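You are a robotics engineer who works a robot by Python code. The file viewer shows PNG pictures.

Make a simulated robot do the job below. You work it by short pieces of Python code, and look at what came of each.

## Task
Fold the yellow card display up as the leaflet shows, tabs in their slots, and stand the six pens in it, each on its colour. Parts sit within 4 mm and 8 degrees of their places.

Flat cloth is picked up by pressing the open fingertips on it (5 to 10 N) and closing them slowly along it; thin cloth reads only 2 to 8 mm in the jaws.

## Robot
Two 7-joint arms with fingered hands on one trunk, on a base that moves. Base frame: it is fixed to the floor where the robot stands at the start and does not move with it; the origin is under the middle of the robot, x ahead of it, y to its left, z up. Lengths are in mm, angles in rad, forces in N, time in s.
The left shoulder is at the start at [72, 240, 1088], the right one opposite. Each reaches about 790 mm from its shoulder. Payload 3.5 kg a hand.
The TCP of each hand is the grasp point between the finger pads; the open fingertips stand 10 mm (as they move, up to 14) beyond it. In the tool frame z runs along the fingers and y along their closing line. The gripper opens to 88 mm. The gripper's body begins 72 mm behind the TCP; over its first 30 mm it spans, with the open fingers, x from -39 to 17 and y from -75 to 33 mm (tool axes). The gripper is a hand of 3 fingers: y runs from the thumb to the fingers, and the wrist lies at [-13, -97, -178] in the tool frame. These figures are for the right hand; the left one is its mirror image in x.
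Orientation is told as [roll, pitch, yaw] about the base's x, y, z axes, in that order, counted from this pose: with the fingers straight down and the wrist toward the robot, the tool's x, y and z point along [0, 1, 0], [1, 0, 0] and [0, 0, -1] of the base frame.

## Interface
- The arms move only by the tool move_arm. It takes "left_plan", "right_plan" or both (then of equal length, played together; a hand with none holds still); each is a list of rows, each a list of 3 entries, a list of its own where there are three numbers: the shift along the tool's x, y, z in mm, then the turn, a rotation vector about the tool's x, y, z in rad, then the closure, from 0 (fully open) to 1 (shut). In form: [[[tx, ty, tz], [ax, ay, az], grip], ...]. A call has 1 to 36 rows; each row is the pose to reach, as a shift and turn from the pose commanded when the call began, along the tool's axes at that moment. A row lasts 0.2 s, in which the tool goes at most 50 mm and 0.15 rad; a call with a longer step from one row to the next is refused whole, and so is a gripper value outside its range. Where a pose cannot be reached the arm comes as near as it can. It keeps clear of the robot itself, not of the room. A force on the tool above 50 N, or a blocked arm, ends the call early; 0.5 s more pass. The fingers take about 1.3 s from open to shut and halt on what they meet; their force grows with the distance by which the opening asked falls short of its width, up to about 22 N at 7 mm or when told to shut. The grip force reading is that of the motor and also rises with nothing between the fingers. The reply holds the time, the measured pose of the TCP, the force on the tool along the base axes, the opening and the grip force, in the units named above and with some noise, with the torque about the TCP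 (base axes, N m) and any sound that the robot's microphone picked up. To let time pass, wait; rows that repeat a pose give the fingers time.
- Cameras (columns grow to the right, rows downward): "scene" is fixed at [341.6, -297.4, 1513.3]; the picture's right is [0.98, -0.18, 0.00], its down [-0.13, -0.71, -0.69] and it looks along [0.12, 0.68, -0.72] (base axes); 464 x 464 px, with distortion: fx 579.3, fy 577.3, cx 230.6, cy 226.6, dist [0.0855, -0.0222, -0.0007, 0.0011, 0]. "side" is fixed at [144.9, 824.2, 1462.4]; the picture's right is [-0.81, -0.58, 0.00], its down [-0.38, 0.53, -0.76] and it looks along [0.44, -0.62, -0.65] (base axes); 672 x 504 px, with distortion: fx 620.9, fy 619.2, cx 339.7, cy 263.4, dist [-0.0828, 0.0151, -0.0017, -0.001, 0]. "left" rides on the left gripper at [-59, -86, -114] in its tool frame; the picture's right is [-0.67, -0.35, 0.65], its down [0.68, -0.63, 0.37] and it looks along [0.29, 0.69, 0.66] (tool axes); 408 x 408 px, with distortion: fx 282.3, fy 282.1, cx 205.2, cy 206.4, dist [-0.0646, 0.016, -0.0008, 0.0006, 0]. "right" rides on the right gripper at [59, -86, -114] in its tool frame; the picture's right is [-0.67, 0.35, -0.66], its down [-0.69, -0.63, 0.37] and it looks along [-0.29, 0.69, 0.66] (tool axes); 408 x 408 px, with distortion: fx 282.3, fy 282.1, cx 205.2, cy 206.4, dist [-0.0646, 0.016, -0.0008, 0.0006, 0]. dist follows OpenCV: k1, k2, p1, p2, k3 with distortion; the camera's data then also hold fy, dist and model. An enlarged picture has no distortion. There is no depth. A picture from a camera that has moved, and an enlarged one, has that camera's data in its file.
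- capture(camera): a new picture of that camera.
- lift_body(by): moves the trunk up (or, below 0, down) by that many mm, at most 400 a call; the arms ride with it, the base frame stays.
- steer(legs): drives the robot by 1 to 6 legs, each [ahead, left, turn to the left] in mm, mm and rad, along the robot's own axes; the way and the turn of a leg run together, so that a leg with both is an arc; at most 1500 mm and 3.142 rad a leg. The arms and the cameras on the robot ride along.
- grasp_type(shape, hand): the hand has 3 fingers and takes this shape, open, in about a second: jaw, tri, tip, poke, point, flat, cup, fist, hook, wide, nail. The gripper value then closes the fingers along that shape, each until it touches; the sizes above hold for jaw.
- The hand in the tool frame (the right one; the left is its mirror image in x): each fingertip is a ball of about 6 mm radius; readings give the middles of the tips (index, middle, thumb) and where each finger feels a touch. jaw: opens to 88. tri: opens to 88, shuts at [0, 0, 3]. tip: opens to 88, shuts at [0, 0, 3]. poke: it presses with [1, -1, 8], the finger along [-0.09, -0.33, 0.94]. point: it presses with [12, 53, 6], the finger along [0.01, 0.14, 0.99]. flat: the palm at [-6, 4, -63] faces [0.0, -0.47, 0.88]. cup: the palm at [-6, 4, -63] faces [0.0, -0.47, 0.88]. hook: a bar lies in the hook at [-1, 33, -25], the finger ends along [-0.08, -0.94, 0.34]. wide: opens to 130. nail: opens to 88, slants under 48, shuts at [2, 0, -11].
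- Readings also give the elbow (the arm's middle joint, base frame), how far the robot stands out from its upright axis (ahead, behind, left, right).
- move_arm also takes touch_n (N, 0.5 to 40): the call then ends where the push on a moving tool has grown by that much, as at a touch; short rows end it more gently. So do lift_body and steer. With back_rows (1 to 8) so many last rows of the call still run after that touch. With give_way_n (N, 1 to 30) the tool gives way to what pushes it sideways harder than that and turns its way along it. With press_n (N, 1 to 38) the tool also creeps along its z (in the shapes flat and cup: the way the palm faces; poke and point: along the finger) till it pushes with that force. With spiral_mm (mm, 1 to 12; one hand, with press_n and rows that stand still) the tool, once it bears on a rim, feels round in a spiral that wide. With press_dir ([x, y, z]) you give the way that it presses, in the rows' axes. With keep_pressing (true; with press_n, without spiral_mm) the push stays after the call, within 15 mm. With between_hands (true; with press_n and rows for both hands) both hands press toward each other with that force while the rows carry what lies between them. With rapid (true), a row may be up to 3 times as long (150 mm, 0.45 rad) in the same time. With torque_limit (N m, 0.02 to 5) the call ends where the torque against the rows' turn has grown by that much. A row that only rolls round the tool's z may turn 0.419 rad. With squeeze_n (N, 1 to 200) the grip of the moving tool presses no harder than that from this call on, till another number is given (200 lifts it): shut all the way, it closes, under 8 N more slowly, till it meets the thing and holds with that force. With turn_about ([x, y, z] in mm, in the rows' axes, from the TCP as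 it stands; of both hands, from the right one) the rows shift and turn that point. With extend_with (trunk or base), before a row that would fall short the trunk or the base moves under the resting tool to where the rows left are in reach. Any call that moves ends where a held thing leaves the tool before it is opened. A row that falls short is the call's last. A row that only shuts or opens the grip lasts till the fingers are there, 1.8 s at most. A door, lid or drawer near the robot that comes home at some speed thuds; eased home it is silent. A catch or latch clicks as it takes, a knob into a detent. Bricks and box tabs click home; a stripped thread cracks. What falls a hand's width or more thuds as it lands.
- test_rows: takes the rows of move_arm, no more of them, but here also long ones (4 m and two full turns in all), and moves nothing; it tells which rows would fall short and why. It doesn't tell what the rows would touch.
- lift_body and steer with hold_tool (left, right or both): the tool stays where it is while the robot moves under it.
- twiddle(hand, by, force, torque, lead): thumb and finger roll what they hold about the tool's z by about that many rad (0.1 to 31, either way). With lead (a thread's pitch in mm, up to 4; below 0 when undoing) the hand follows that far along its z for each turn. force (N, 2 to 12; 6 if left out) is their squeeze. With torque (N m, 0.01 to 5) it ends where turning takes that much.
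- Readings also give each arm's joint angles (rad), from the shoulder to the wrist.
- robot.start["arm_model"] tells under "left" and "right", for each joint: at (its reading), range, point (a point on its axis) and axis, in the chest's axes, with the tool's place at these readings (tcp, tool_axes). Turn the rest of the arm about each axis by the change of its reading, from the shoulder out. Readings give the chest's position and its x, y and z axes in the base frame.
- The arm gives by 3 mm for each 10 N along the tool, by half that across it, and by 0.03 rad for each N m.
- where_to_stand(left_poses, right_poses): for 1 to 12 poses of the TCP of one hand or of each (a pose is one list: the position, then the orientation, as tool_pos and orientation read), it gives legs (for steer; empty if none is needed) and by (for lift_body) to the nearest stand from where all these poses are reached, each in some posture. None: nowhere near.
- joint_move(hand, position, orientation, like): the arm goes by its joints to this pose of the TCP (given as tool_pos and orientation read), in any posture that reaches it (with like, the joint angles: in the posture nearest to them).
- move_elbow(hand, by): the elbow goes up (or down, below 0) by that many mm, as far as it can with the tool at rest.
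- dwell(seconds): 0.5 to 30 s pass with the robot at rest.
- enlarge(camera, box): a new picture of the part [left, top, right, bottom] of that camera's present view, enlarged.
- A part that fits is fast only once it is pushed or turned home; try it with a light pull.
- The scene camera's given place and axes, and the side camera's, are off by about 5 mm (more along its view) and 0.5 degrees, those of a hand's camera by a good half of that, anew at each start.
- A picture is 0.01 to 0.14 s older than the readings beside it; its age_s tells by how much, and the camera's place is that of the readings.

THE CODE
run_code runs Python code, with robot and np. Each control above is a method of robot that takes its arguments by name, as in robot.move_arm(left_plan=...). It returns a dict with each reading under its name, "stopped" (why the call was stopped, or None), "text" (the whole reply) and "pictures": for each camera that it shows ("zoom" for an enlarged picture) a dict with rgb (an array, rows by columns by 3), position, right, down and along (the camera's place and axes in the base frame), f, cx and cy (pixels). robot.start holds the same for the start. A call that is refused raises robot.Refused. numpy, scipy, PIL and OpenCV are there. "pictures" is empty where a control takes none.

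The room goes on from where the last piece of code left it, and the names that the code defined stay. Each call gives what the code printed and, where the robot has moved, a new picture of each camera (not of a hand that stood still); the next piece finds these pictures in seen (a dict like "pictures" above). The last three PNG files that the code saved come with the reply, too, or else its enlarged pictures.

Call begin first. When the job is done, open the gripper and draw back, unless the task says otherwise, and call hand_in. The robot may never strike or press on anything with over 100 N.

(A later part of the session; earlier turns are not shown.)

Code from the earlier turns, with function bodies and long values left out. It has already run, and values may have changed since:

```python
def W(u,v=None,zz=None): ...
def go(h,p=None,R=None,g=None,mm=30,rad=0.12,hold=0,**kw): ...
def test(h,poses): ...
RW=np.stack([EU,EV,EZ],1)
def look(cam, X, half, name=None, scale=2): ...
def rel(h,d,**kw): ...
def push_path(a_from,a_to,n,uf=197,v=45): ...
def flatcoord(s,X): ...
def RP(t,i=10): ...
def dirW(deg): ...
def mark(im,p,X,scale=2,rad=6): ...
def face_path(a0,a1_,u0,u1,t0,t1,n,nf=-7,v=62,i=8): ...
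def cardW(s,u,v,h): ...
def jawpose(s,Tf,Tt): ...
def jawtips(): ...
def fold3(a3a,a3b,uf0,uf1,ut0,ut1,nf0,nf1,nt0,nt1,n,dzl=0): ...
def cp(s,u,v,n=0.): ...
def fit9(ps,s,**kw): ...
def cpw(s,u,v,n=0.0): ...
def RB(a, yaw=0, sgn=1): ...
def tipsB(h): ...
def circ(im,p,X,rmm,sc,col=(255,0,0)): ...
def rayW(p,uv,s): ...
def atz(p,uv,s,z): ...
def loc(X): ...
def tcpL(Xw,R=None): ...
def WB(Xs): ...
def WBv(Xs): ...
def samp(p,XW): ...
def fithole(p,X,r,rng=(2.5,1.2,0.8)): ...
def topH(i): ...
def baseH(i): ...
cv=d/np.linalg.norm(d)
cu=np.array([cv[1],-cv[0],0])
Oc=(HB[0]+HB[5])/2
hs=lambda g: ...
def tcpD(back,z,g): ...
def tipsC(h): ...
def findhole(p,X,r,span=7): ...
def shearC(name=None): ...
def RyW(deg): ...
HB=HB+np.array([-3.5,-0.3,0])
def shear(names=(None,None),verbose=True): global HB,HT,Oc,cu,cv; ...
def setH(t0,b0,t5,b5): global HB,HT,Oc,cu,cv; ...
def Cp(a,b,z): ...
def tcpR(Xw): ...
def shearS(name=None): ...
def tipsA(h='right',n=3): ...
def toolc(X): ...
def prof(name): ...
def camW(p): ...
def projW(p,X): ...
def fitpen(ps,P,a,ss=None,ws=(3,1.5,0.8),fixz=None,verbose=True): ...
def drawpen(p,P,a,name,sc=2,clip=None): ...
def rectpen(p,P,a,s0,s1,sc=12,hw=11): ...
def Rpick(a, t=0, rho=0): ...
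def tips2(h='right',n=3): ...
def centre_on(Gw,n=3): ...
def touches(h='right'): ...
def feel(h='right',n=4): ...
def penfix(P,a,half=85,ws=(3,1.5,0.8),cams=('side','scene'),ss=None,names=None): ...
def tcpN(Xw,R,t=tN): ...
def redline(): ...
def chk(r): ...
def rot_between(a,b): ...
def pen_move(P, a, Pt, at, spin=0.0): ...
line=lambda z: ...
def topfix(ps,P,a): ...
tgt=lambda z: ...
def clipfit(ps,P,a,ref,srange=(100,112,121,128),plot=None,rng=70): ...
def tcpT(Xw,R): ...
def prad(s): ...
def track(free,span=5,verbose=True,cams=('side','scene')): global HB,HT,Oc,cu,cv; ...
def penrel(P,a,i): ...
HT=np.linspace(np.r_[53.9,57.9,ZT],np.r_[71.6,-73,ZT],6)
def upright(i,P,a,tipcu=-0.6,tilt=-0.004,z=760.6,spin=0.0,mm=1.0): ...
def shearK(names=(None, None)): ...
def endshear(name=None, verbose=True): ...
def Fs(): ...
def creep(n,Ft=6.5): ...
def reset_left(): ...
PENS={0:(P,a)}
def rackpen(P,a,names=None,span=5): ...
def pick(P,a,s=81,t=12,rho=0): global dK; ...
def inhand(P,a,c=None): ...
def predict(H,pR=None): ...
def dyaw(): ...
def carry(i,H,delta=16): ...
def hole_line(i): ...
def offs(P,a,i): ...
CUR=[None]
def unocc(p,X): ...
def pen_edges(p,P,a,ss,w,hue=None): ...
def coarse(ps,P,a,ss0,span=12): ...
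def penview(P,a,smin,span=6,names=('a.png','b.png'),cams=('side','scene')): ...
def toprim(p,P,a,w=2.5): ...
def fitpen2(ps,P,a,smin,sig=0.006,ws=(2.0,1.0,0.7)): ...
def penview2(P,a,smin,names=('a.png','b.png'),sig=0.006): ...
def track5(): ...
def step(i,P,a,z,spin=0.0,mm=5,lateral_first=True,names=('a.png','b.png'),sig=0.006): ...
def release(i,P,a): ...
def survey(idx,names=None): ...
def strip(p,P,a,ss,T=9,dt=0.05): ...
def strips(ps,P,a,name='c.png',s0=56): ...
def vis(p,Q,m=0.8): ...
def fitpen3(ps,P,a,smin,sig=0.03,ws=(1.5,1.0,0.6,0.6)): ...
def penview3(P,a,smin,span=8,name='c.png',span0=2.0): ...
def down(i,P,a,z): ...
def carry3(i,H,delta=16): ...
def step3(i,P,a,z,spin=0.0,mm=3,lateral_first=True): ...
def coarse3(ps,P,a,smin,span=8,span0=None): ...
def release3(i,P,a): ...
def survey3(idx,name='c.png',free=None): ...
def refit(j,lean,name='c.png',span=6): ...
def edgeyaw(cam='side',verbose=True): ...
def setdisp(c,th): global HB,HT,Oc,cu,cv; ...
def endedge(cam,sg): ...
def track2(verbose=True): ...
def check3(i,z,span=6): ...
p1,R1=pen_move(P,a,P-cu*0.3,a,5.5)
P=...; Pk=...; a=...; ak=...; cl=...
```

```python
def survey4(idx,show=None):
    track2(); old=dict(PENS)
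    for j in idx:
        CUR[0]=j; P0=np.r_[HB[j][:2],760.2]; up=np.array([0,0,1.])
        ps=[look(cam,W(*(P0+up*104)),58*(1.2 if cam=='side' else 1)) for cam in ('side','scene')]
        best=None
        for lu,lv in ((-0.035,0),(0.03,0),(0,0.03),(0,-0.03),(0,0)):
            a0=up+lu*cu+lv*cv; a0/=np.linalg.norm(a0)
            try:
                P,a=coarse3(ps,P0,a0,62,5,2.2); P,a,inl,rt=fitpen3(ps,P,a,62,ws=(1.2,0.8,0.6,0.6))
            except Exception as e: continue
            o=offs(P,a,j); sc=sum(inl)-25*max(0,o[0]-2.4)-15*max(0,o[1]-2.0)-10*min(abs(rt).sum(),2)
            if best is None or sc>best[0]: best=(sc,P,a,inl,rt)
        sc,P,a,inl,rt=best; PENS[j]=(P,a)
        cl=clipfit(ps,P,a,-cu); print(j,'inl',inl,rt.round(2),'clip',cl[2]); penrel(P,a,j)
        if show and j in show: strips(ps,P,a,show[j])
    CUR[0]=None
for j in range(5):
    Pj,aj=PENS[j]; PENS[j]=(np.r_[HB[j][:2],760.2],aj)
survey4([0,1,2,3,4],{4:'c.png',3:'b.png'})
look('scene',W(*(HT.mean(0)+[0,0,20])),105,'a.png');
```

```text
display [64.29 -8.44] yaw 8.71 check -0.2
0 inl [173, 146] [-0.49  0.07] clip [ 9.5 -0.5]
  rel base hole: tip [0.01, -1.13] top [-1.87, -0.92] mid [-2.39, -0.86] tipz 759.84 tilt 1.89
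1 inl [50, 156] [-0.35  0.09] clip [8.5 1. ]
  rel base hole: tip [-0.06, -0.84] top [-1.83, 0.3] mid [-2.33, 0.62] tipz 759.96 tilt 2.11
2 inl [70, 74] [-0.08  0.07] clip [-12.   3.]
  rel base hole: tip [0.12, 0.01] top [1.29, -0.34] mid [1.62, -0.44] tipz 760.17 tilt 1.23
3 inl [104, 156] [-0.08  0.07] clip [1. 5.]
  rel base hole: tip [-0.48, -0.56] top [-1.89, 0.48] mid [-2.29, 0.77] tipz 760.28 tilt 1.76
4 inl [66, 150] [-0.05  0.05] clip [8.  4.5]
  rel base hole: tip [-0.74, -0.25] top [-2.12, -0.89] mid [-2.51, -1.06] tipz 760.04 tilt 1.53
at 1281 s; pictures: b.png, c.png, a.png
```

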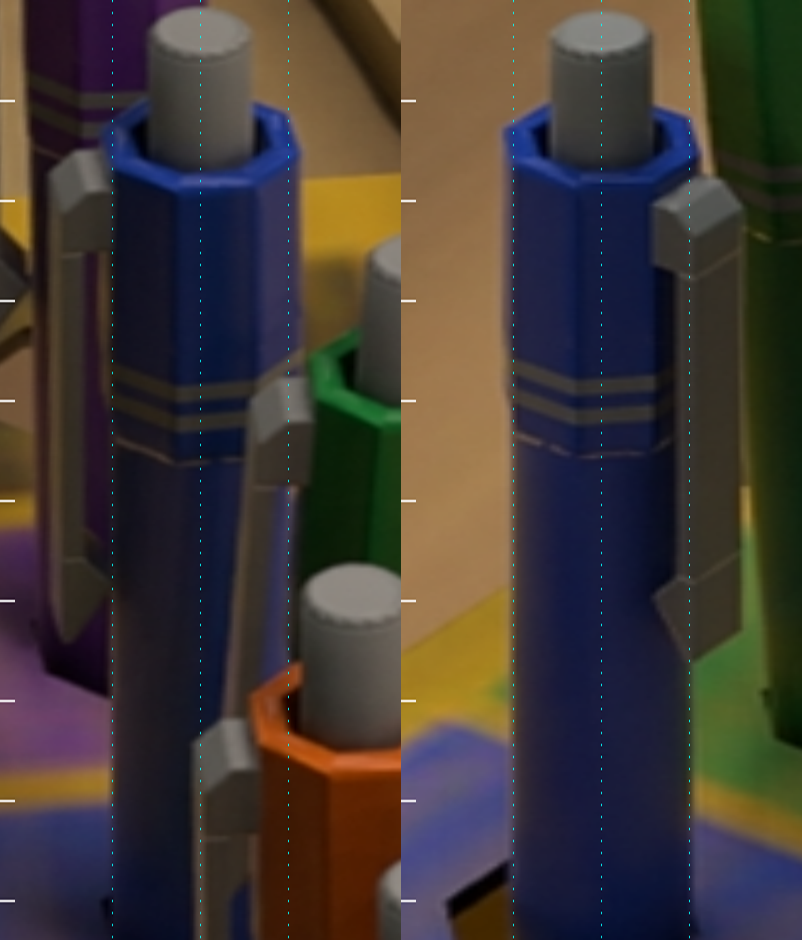

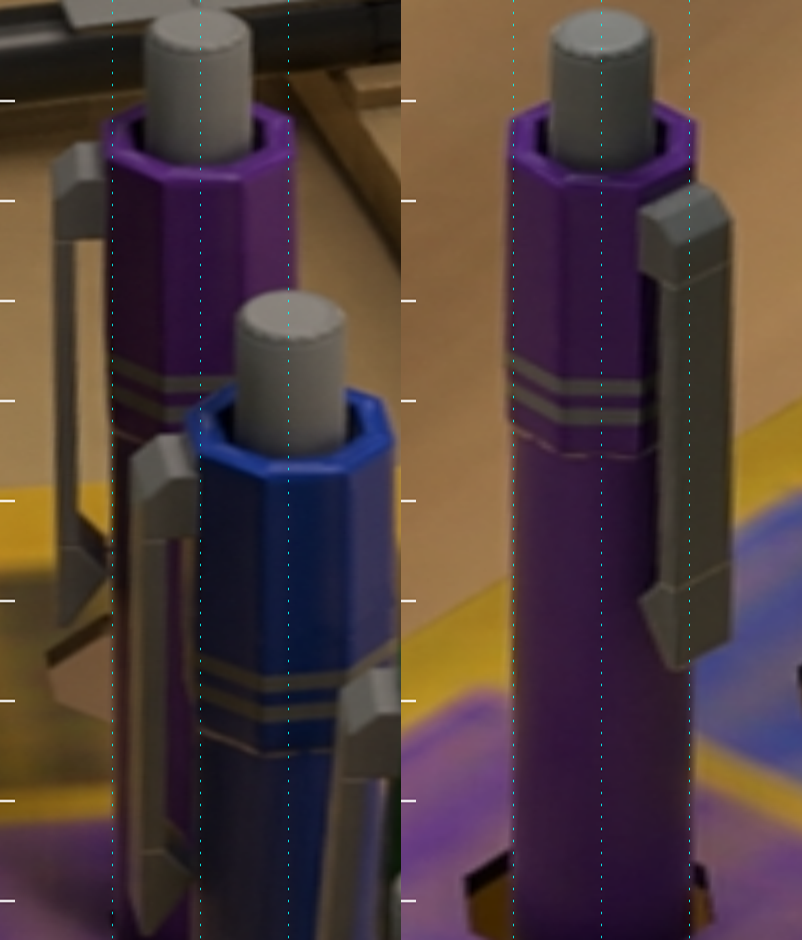

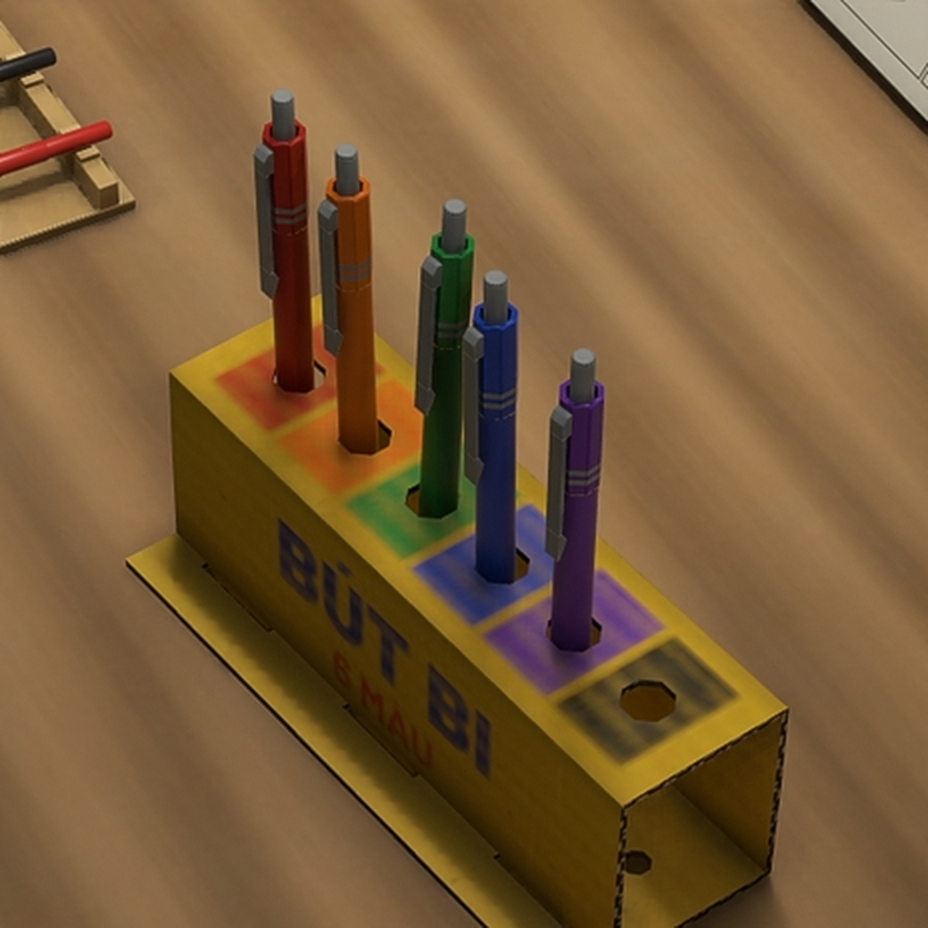

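```python
P,a=Pk,ak
f=pick(P+[0,0,-0.2],a,s=80,rho=0)
P,a,cl,inl=rackpen(P+[0,0,4],a,('a.png','b.png'),span=8); print(P,a,inl)
```

```text
err [-0.8  0.1 -0.7] None
err [-0.5 -0.  -0.3]
t 1291.2 touch [[0.8, 4.9, 3.0], [-0.1, -4.2, 2.0]] tips [[1.0, 9.7, 4.0], [0.1, -8.3, 2.4]] dz [-0.98 -0.4 ] w 2.5 gf 4.7
pen tip [  10.69 -186.32  782.67] axis [ 1.    0.01 -0.02] inl [123, 129] med 0.05
clip -10.5 [-47.  70.]
[  10.69 -186.32  782.67] [ 1.    0.01 -0.02] [123, 129]
at 1291 s; pictures: scene, right, side, a.png, b.png
```

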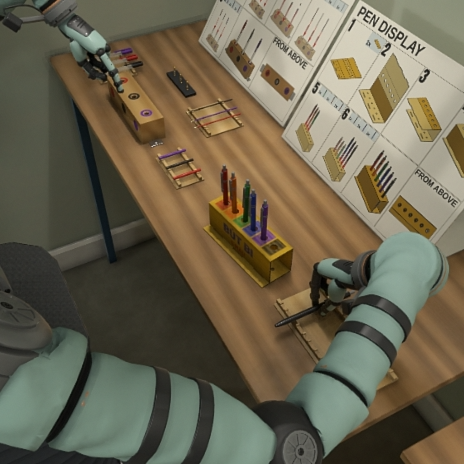

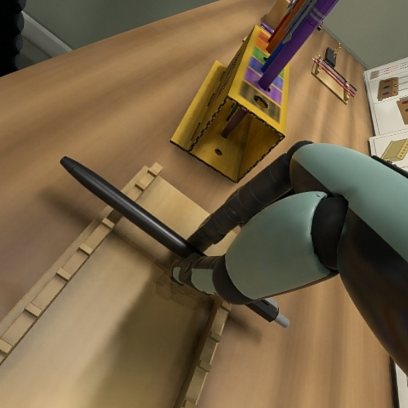

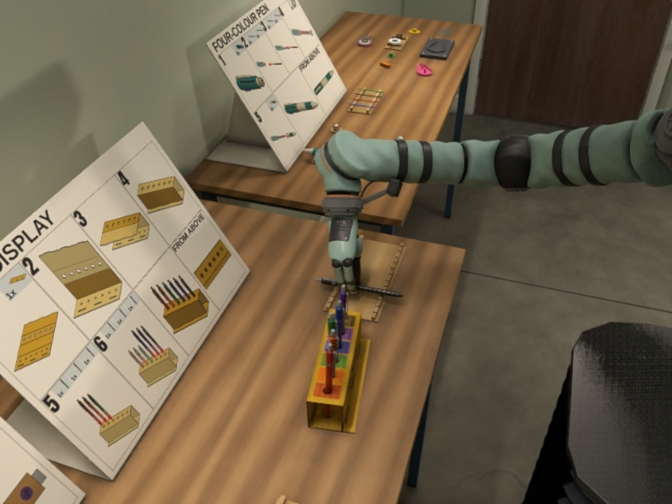

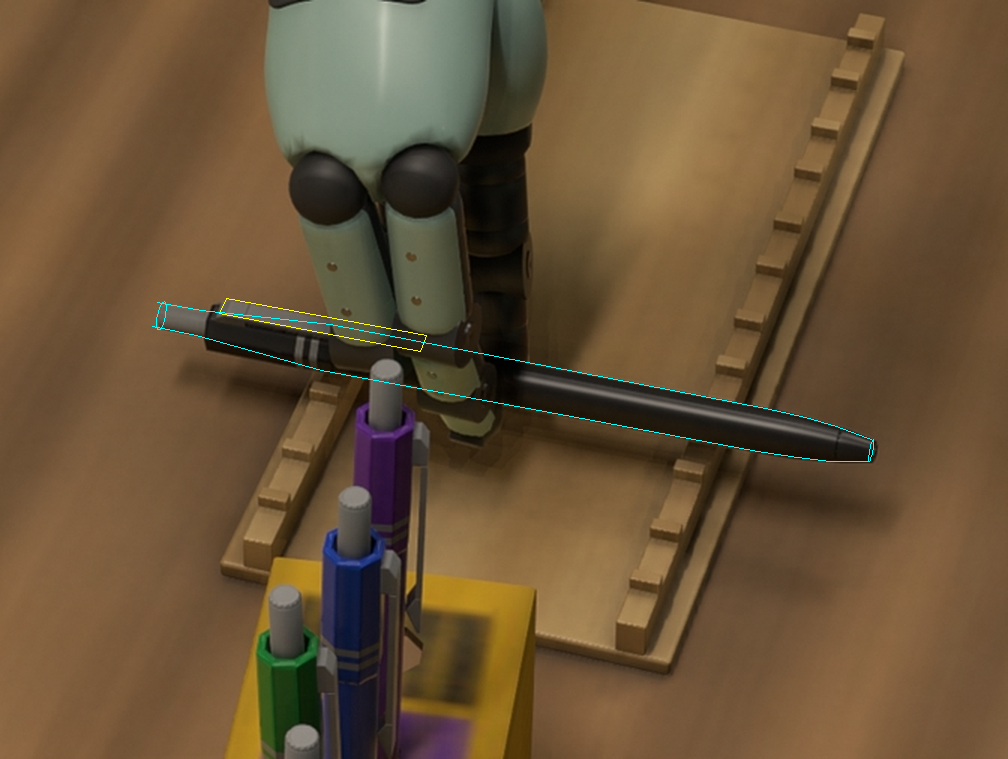

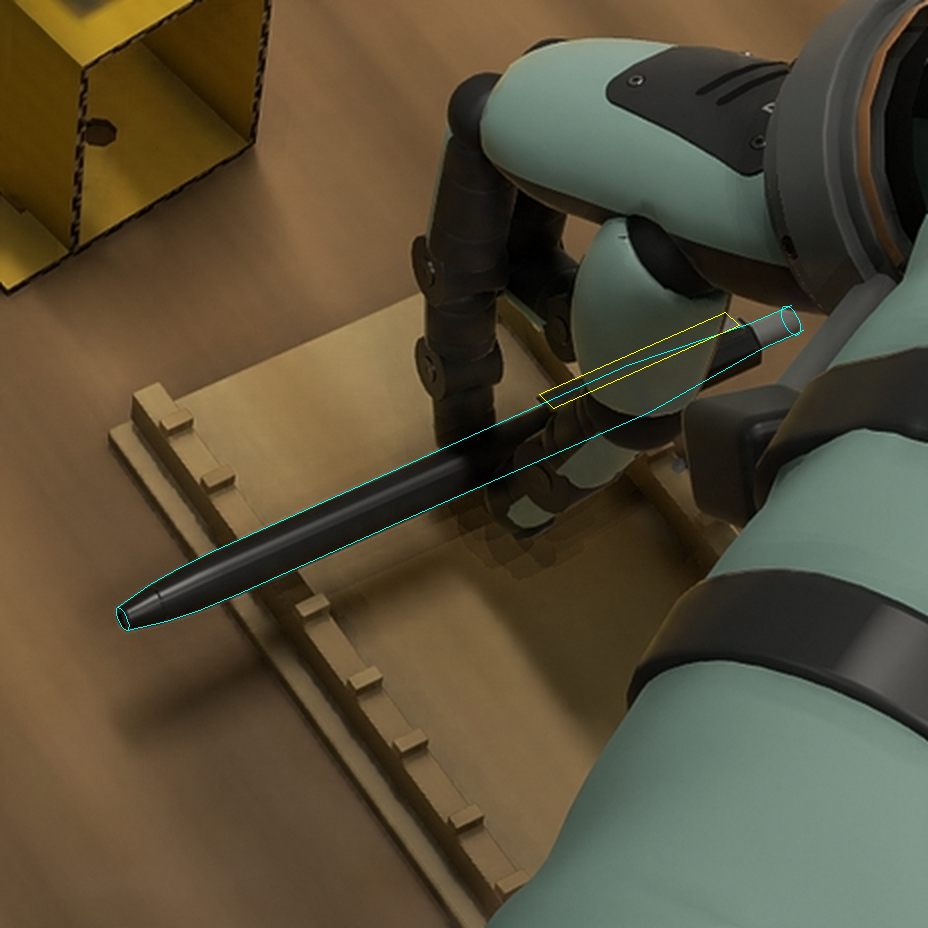

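```python
H=inhand(P,a,None); print(H)
CUR[0]=5
P,a,cl,inl=carry3(5,H,delta=15)
track2()
```

```text
(array([79.13, -3.5 , 18.31]), array([-0.98,  0.  , -0.19]), None)
[[1.7, 4.5, 3.2], None, [0.1, -4.2, 2.1]] [[1.0, 9.7, 4.0], [-7.4, -1.6, -47.5], [0.1, -8.3, 2.4]] 2.4 [0.447, 0.236, -0.089, 2.143, 1.45, -1.276, -1.63]
no holes seen
tip [ 69.74 -79.97 836.48] axis [1.8 1.5] inl [251, 159] top res [-0.16  0.19]
  rel base hole: tip [-6.95, -6.67] top [-5.81, -5.99] mid [-5.49, -5.8] tipz 836.48 tilt 1.33
clip 1.5 [37.   1.5]
display [64.28 -8.44] yaw 8.67 check 0.0
at 1300 s; pictures: scene, right, side, c.png
```

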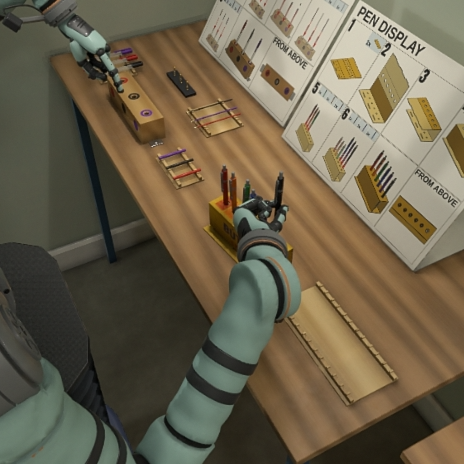

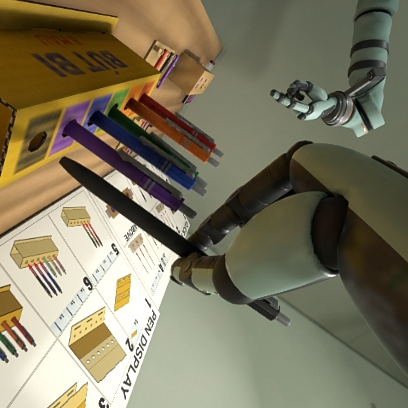

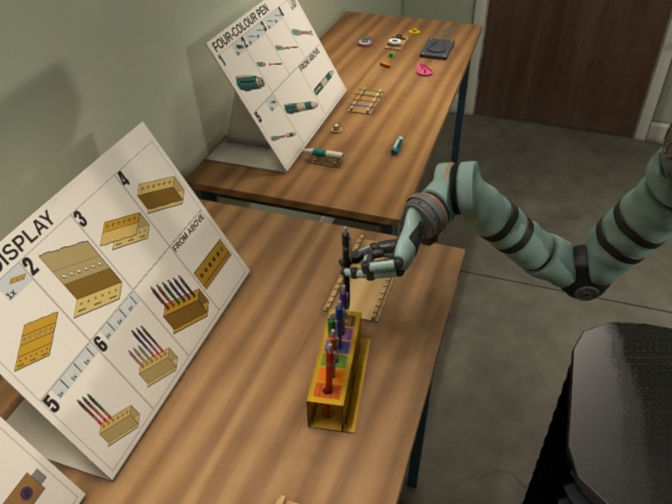

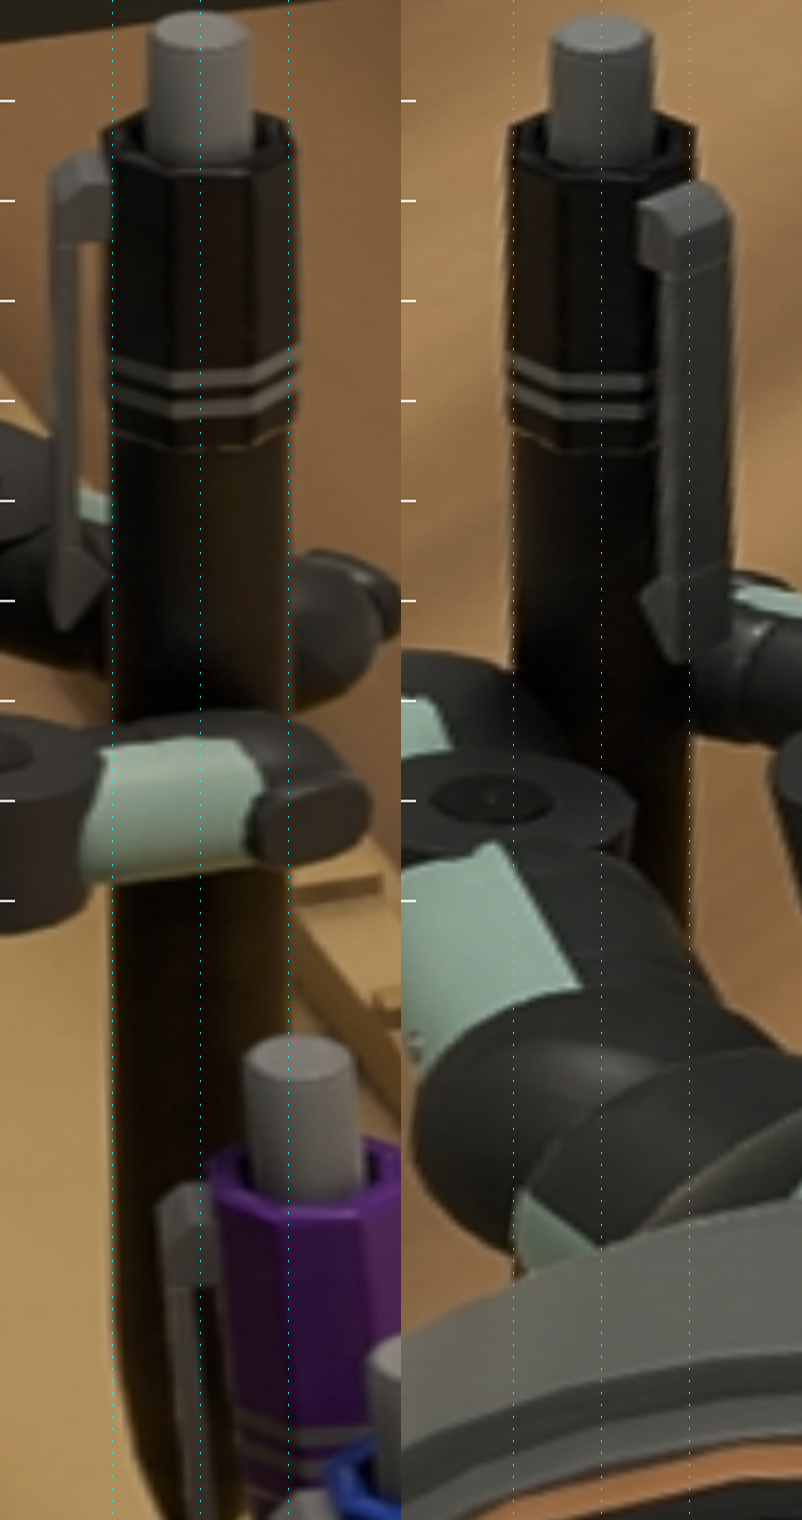

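```python
P,a,cl,inl=step3(5,P,a,824,mm=5); print(offs(P,a,5))
if offs(P,a,5)[0]<2.0 and min(inl)>60:
    P,a,cl,inl=step3(5,P,a,788,mm=5); print(offs(P,a,5))
```

```text
tip [ 73.3  -74.19 823.7 ] axis [-0.8  0.4] inl [171, 143] top res [-0.08  0.45]
  rel base hole: tip [-0.54, -0.91] top [-0.94, -0.63] mid [-1.05, -0.55] tipz 823.70 tilt 0.49
  clip 1.0 [-17.5   1. ] touch [[1.2, 5.2, 3.6], None, [-0.1, -4.5, 1.7]] [[1.0, 9.7, 4.0], [-7.4, -1.6, -47.5], [0.1, -8.3, 2.4]] F [0.4, 0.2, 0.0] disp [64.26 -8.45] 8.67
(np.float64(0.7665431437965367), np.float64(1.0621222147232172))
tip [ 74.09 -73.45 787.38] axis [-1.1 -0.3] inl [128, 118] top res [-0.11  0.12]
  rel base hole: tip [0.21, -0.02] top [-0.44, -0.07] mid [-0.63, -0.08] tipz 787.38 tilt 0.66
  clip 0.5 [-16.   1.] touch [[0.8, 5.2, 3.4], None, [0.8, -4.1, 1.5]] [[1.0, 9.7, 4.0], [-7.4, -1.6, -47.5], [0.1, -8.3, 2.4]] F [0.5, -0.4, -0.1] disp [64.28 -8.4 ] 8.66
(np.float64(0.08582795928537269), np.float64(0.19942228498271533))
at 1304 s; pictures: scene, right, side, c.png
```

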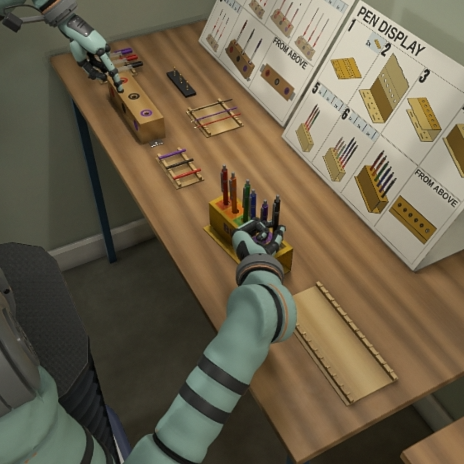

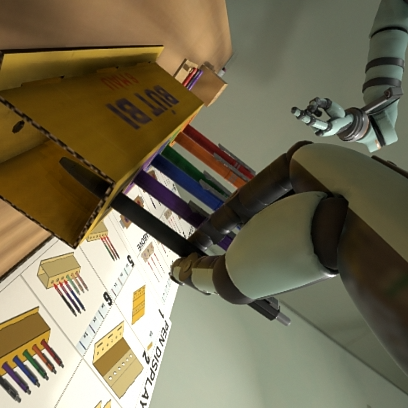

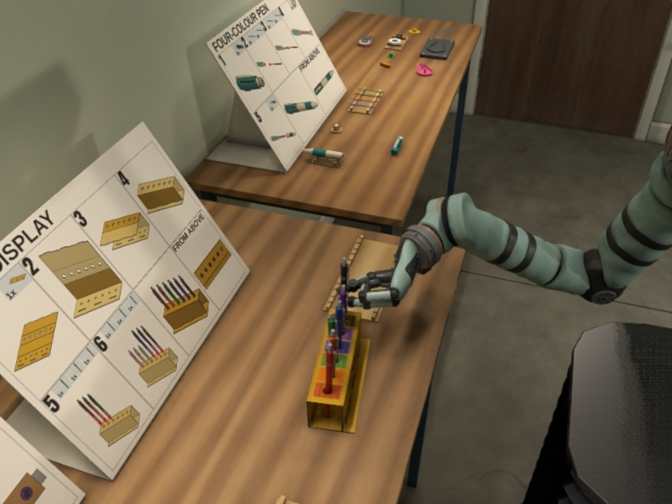

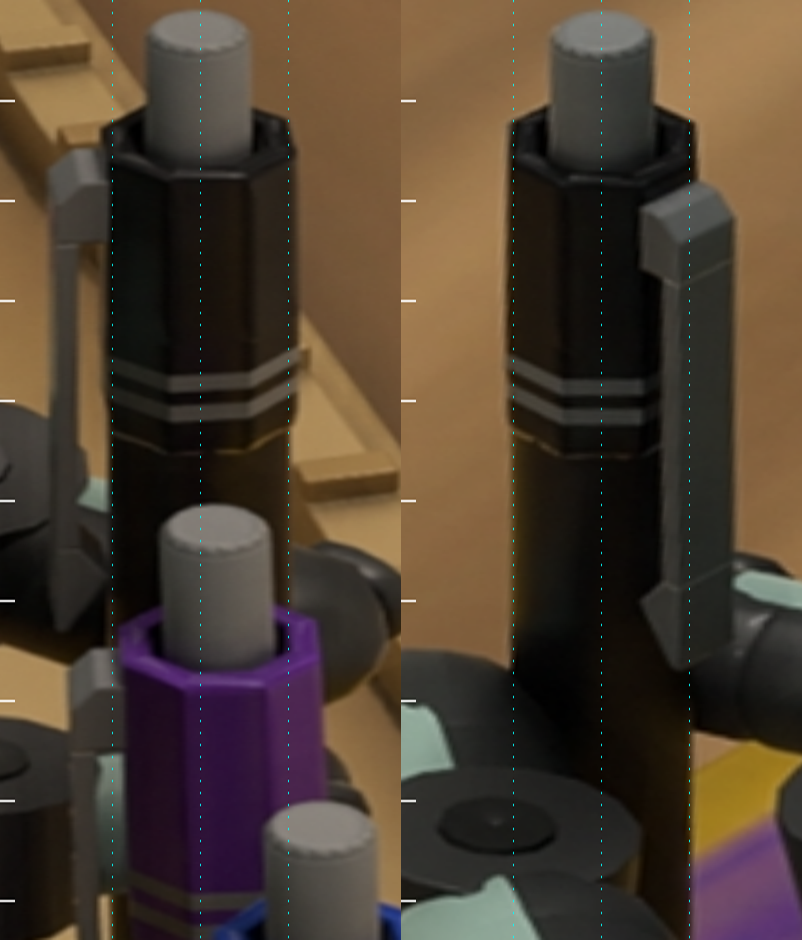

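```python
P,a,cl,inl=step3(5,P,a,764.0,mm=5,lateral_first=False); print(offs(P,a,5))
for k in range(3):
    if offs(P,a,5)[1]<0.8 or offs(P,a,5)[1]>4: break
    P,a,cl,inl=step3(5,P,a,763.6,lateral_first=False); print(offs(P,a,5))
if offs(P,a,5)[1]<0.8:
    chk(rel('right',[0,0,760.7-P[2]],mm=1.1,hold=2,touch_n=4))
    P,a,cl,inl=check3(5,760.7,span=7); print(offs(P,a,5))
look('right',W(*(HB[5]+[0,0,10])),35,'a.png');
```

```text
tip [ 75.23 -70.98 763.78] axis [-1.9 -1.3] inl [70, 119] top res [-0.12  0.13]
  rel base hole: tip [1.45, 2.25] top [0.29, 1.7] mid [-0.03, 1.54] tipz 763.78 tilt 1.28
  clip 0.5 [-11.5   0.5] touch [[0.6, 4.8, 3.3], None, [0.7, -3.9, 1.4]] [[1.0, 9.7, 4.0], [-7.4, -1.6, -47.5], [0.1, -8.3, 2.4]] F [-0.7, -0.2, -0.4] disp [64.28 -8.4 ] 8.67
(np.float64(1.8676265869639714), np.float64(2.6570738865653767))
tip [ 74.69 -74.2  764.  ] axis [-1.   0.1] inl [75, 123] top res [ 0.03 -0.03]
  rel base hole: tip [0.4, -0.83] top [-0.18, -0.7] mid [-0.34, -0.66] tipz 764.00 tilt 0.60
  clip 1.0 [-11.   1.] touch [[0.7, 4.5, 3.6], None, [-0.2, -4.4, 1.8]] [[1.0, 9.7, 4.0], [-7.4, -1.6, -47.5], [0.1, -8.3, 2.4]] F [0.2, 0.4, 0.3] disp [64.28 -8.45] 8.67
(np.float64(0.7651602952868278), np.float64(0.916002826279378))
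tip [ 73.57 -73.37 763.29] axis [-0.2 -0.3] inl [72, 119] top res [ 0. -0.]
  rel base hole: tip [-0.57, 0.13] top [-0.71, -0.01] mid [-0.75, -0.04] tipz 763.29 tilt 0.20
  clip 0.5 [-10.5   1. ] touch [[1.6, 5.3, 2.9], None, [0.0, -4.1, 2.1]] [[1.0, 9.7, 4.0], [-7.4, -1.6, -47.5], [0.1, -8.3, 2.4]] F [-0.1, 0.4, 0.2] disp [64.26 -8.4 ] 8.66
(np.float64(0.21523925740752453), np.float64(0.5867986018763233))
tip [ 74.72 -73.35 760.57] axis [-1.7 -1.3] inl [60, 117] top res [ 0.01 -0.01]
  rel base hole: tip [0.53, -0.04] top [-0.51, -0.6] mid [-0.8, -0.76] tipz 760.57 tilt 1.19
  clip 1.0 [-11.5   0.5] touch [[1.0, 4.6, 2.9], None, [-1.0, -4.3, 2.1]] [[1.0, 9.7, 4.0], [-7.4, -1.6, -47.5], [0.1, -8.3, 2.4]] F [1.1, 0.4, 0.3] disp [64.26 -8.4 ] 8.67
(np.float64(0.6028939112972919), np.float64(0.5180553107723095))
at 1309 s; pictures: scene, right, side, c.png, a.png
```

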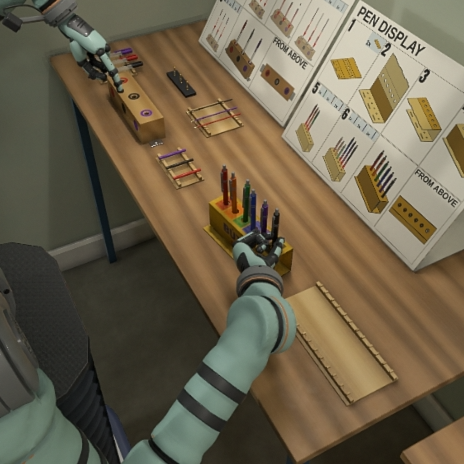

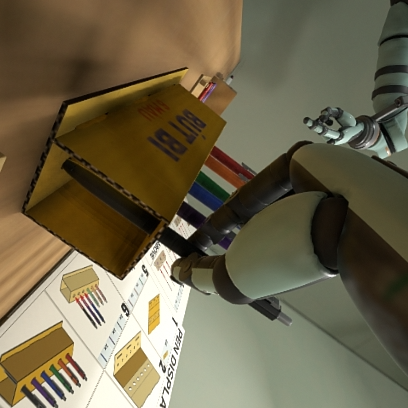

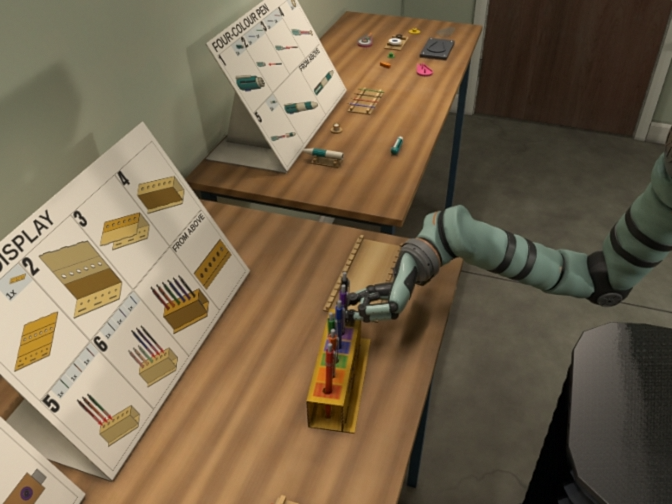

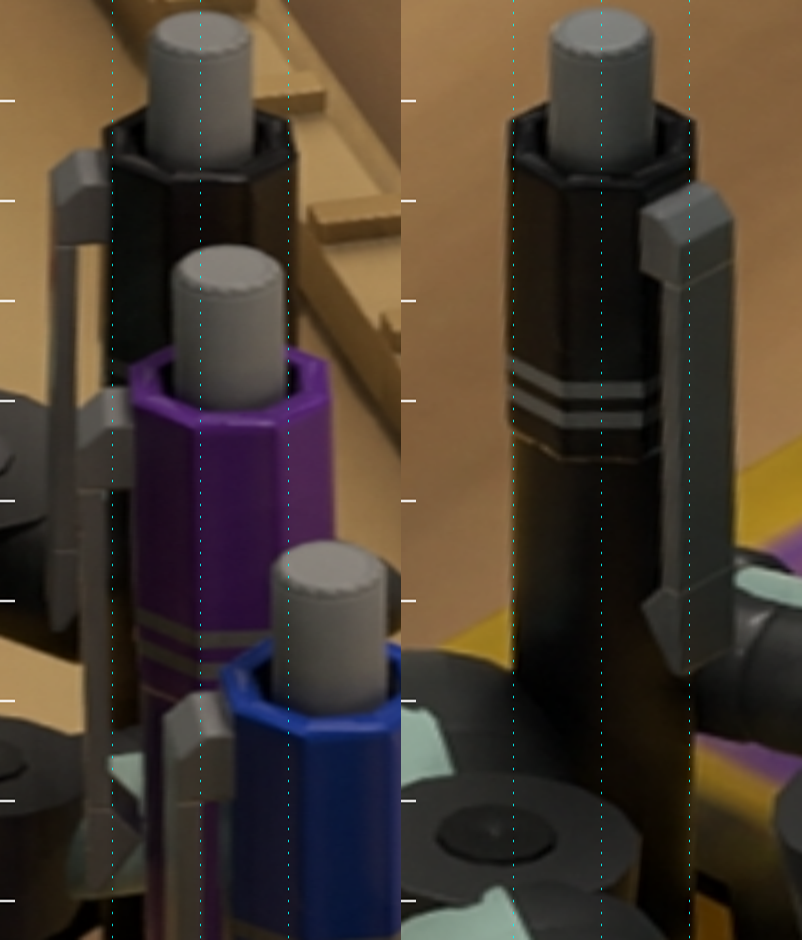

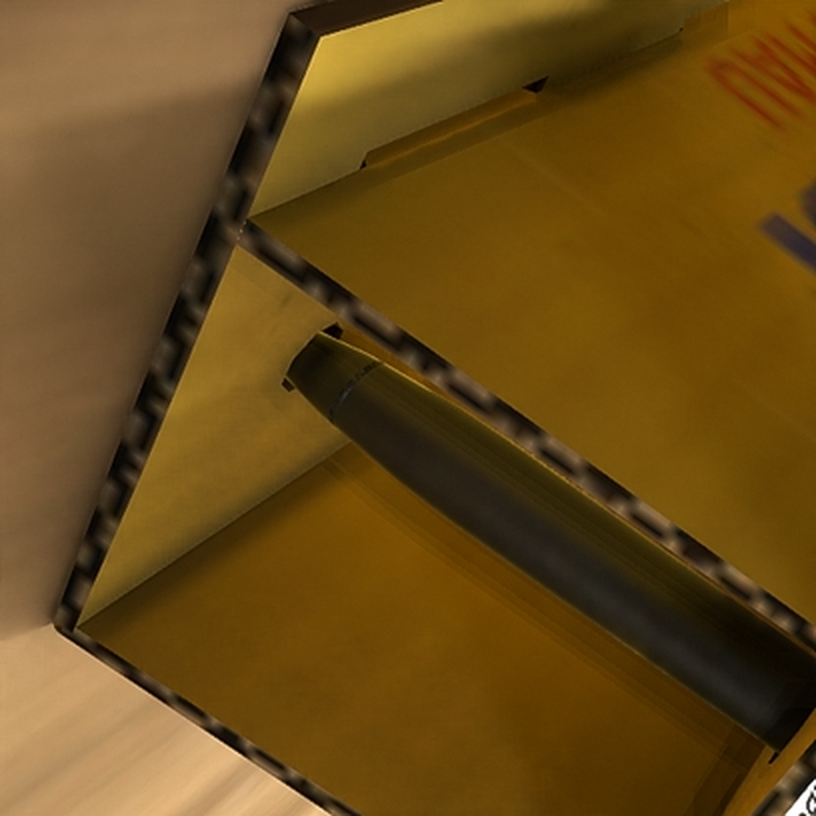

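```python
r=go('right',g=0.85,hold=3); release3(5,P,a)
go('right',W(95,-230,900),RB(-12))
survey4([0,1,2,3,4,5],{5:'c.png'})
look('scene',W(*(HT.mean(0)+[0,0,20])),110,'a.png'); look('side',W(*(HT.mean(0)+[0,0,10])),150,'b.png');
```

```text
None 10.0 [[-0.4, 13.2, 4.2], [-6.7, -2.3, -39.6], [-0.3, -13.9, 2.7]]
display [64.24 -8.45] yaw 8.65 check -0.2
0 inl [170, 146] [-0.51  0.07] clip [ 9.5 -0.5]
  rel base hole: tip [-0.03, -1.19] top [-1.9, -0.94] mid [-2.43, -0.88] tipz 759.84 tilt 1.89
1 inl [55, 157] [-0.23  0.12] clip [8.5 1. ]
  rel base hole: tip [0.43, -0.19] top [-1.57, 0.66] mid [-2.13, 0.9] tipz 760.10 tilt 2.18
2 inl [71, 106] [-0.06  0.06] clip [-22.   3.]
  rel base hole: tip [0.2, -0.02] top [1.27, -0.49] mid [1.57, -0.62] tipz 760.17 tilt 1.18
3 inl [106, 156] [-0.08  0.07] clip [ 1. -3.]
  rel base hole: tip [-0.43, -0.58] top [-1.88, 0.46] mid [-2.28, 0.75] tipz 760.25 tilt 1.79
4 inl [60, 150] [-0.15  0.18] clip [1.5 5. ]
  rel base hole: tip [-1.64, -1.36] top [-2.62, -1.56] mid [-2.9, -1.62] tipz 760.21 tilt 1.01
5 inl [61, 151] [-0.07  0.07] clip [8. 2.]
  rel base hole: tip [0.08, -0.49] top [-1.93, -0.57] mid [-2.49, -0.6] tipz 760.29 tilt 2.01
at 1319 s; pictures: scene, right, side, c.png, a.png, b.png
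```

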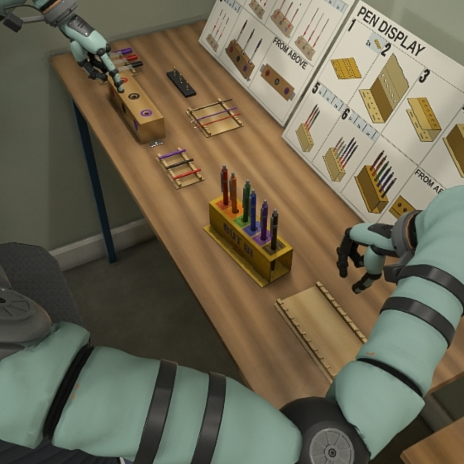

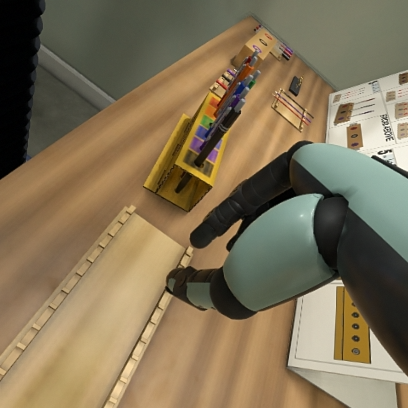

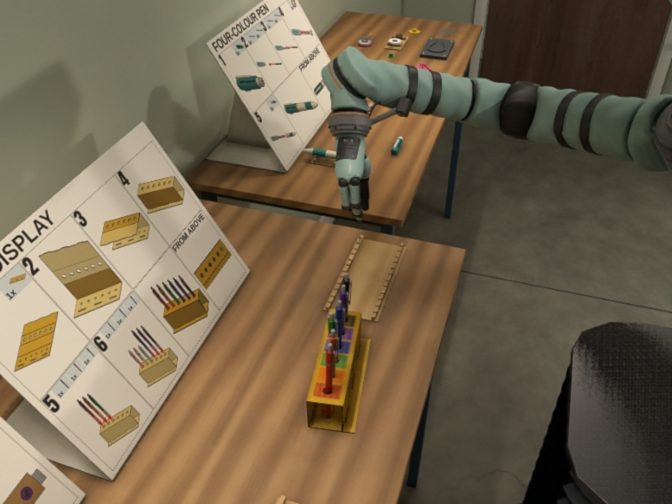

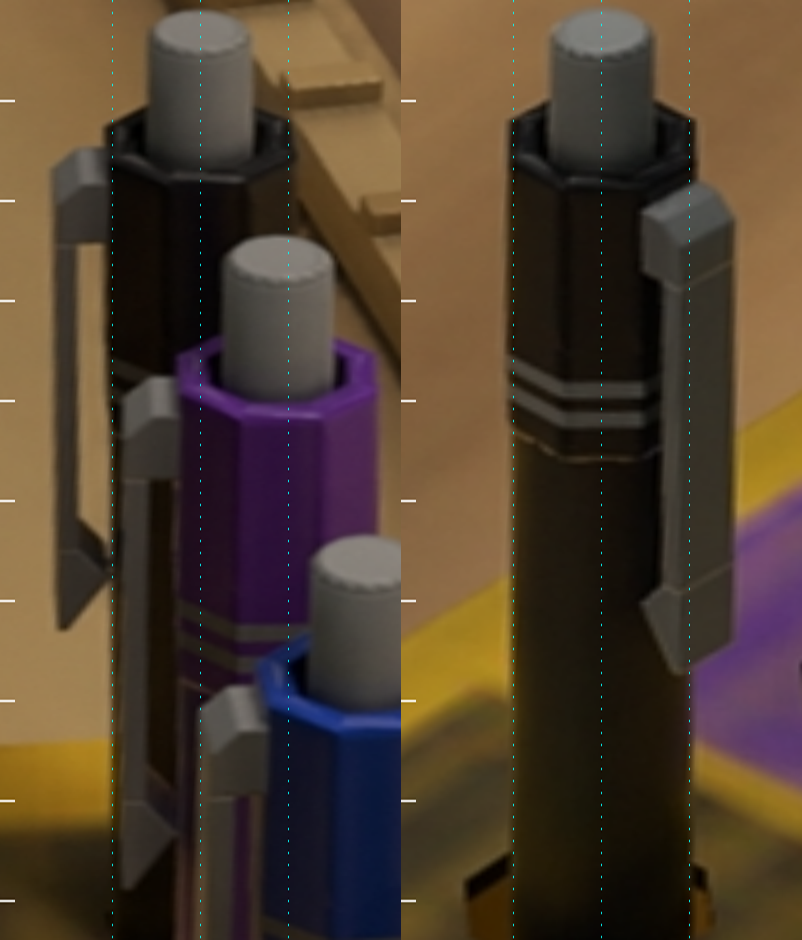

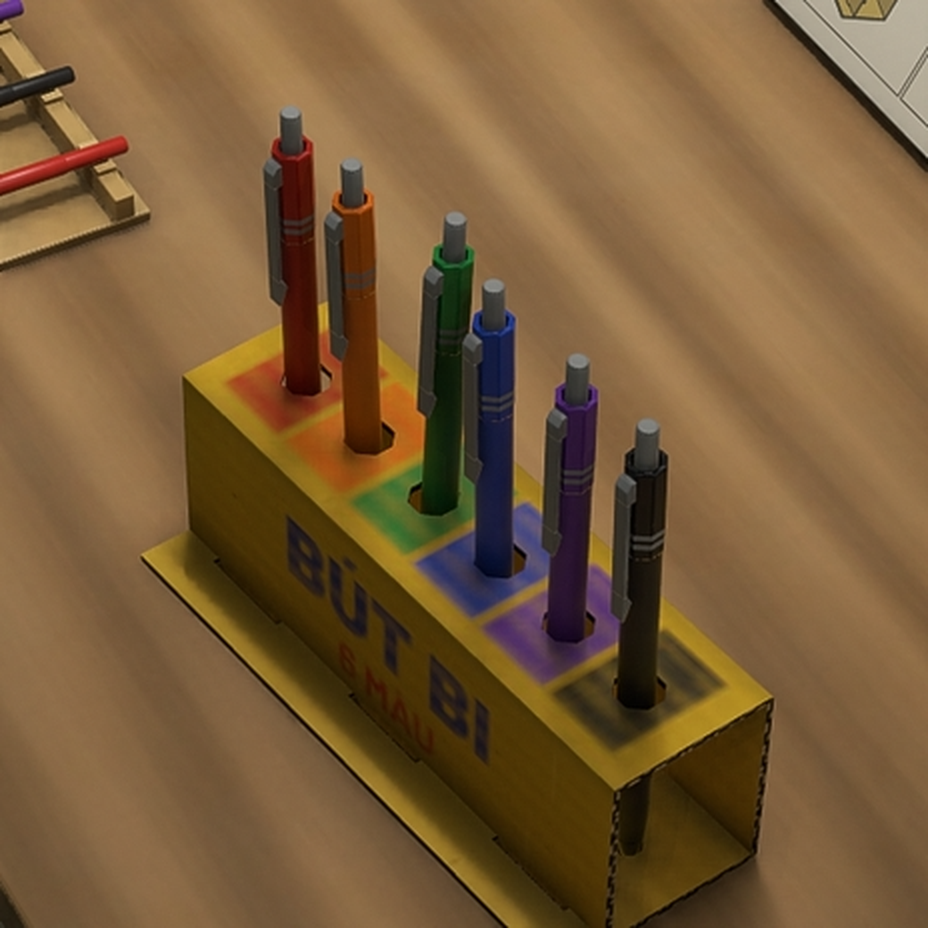

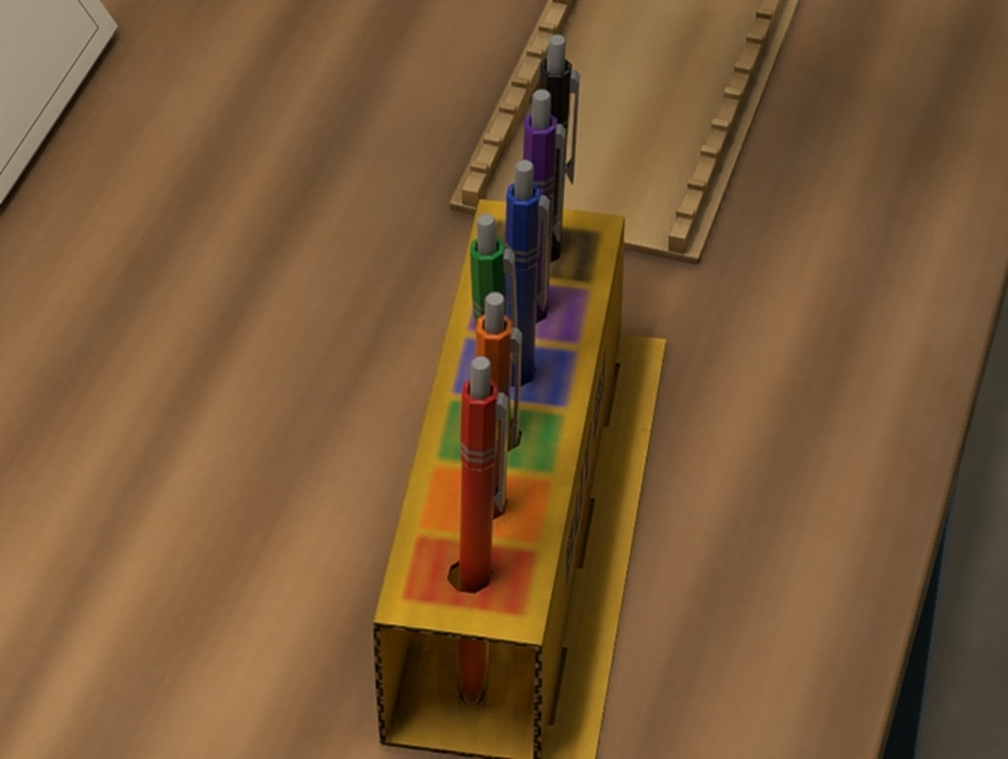

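```python
Rv=RB(72,dyaw()+15); Rw=RW.T@Rv
camt=np.array([59,-86,-114.]); Cw=Cp(-52,-285,835); Tw=Cw-Rw@camt; print(Tw,(Tw-Oc)@cu,(Tw-Oc)@cv)
print(test('right',[(W(60,-220,945),RB(25,10)),(W(*(Tw+[0,0,50])),Rv),(W(*Tw),Rv)])['text'])
chk(go('right',W(60,-220,945),RB(25,10),mm=20,rad=0.08))
chk(go('right',W(*(Tw+[0,0,50])),Rv,mm=20,rad=0.08))
chk(go('right',W(*Tw),Rv,mm=10,hold=2))
look('right',W(*Cp(-5,-25,778)),52,'a.png');
```

```text
[ 137.2  -168.45  855.88] 48.07843021719325 -169.15031392826143
every row is in reach
right fingertips at the last pose, as now bent (base frame): [[601.0, 245.0, 854.0], [583.0, 207.0, 874.0], [620.0, 223.0, 855.0]]
at 1326 s; pictures: scene, right, side, a.png
```

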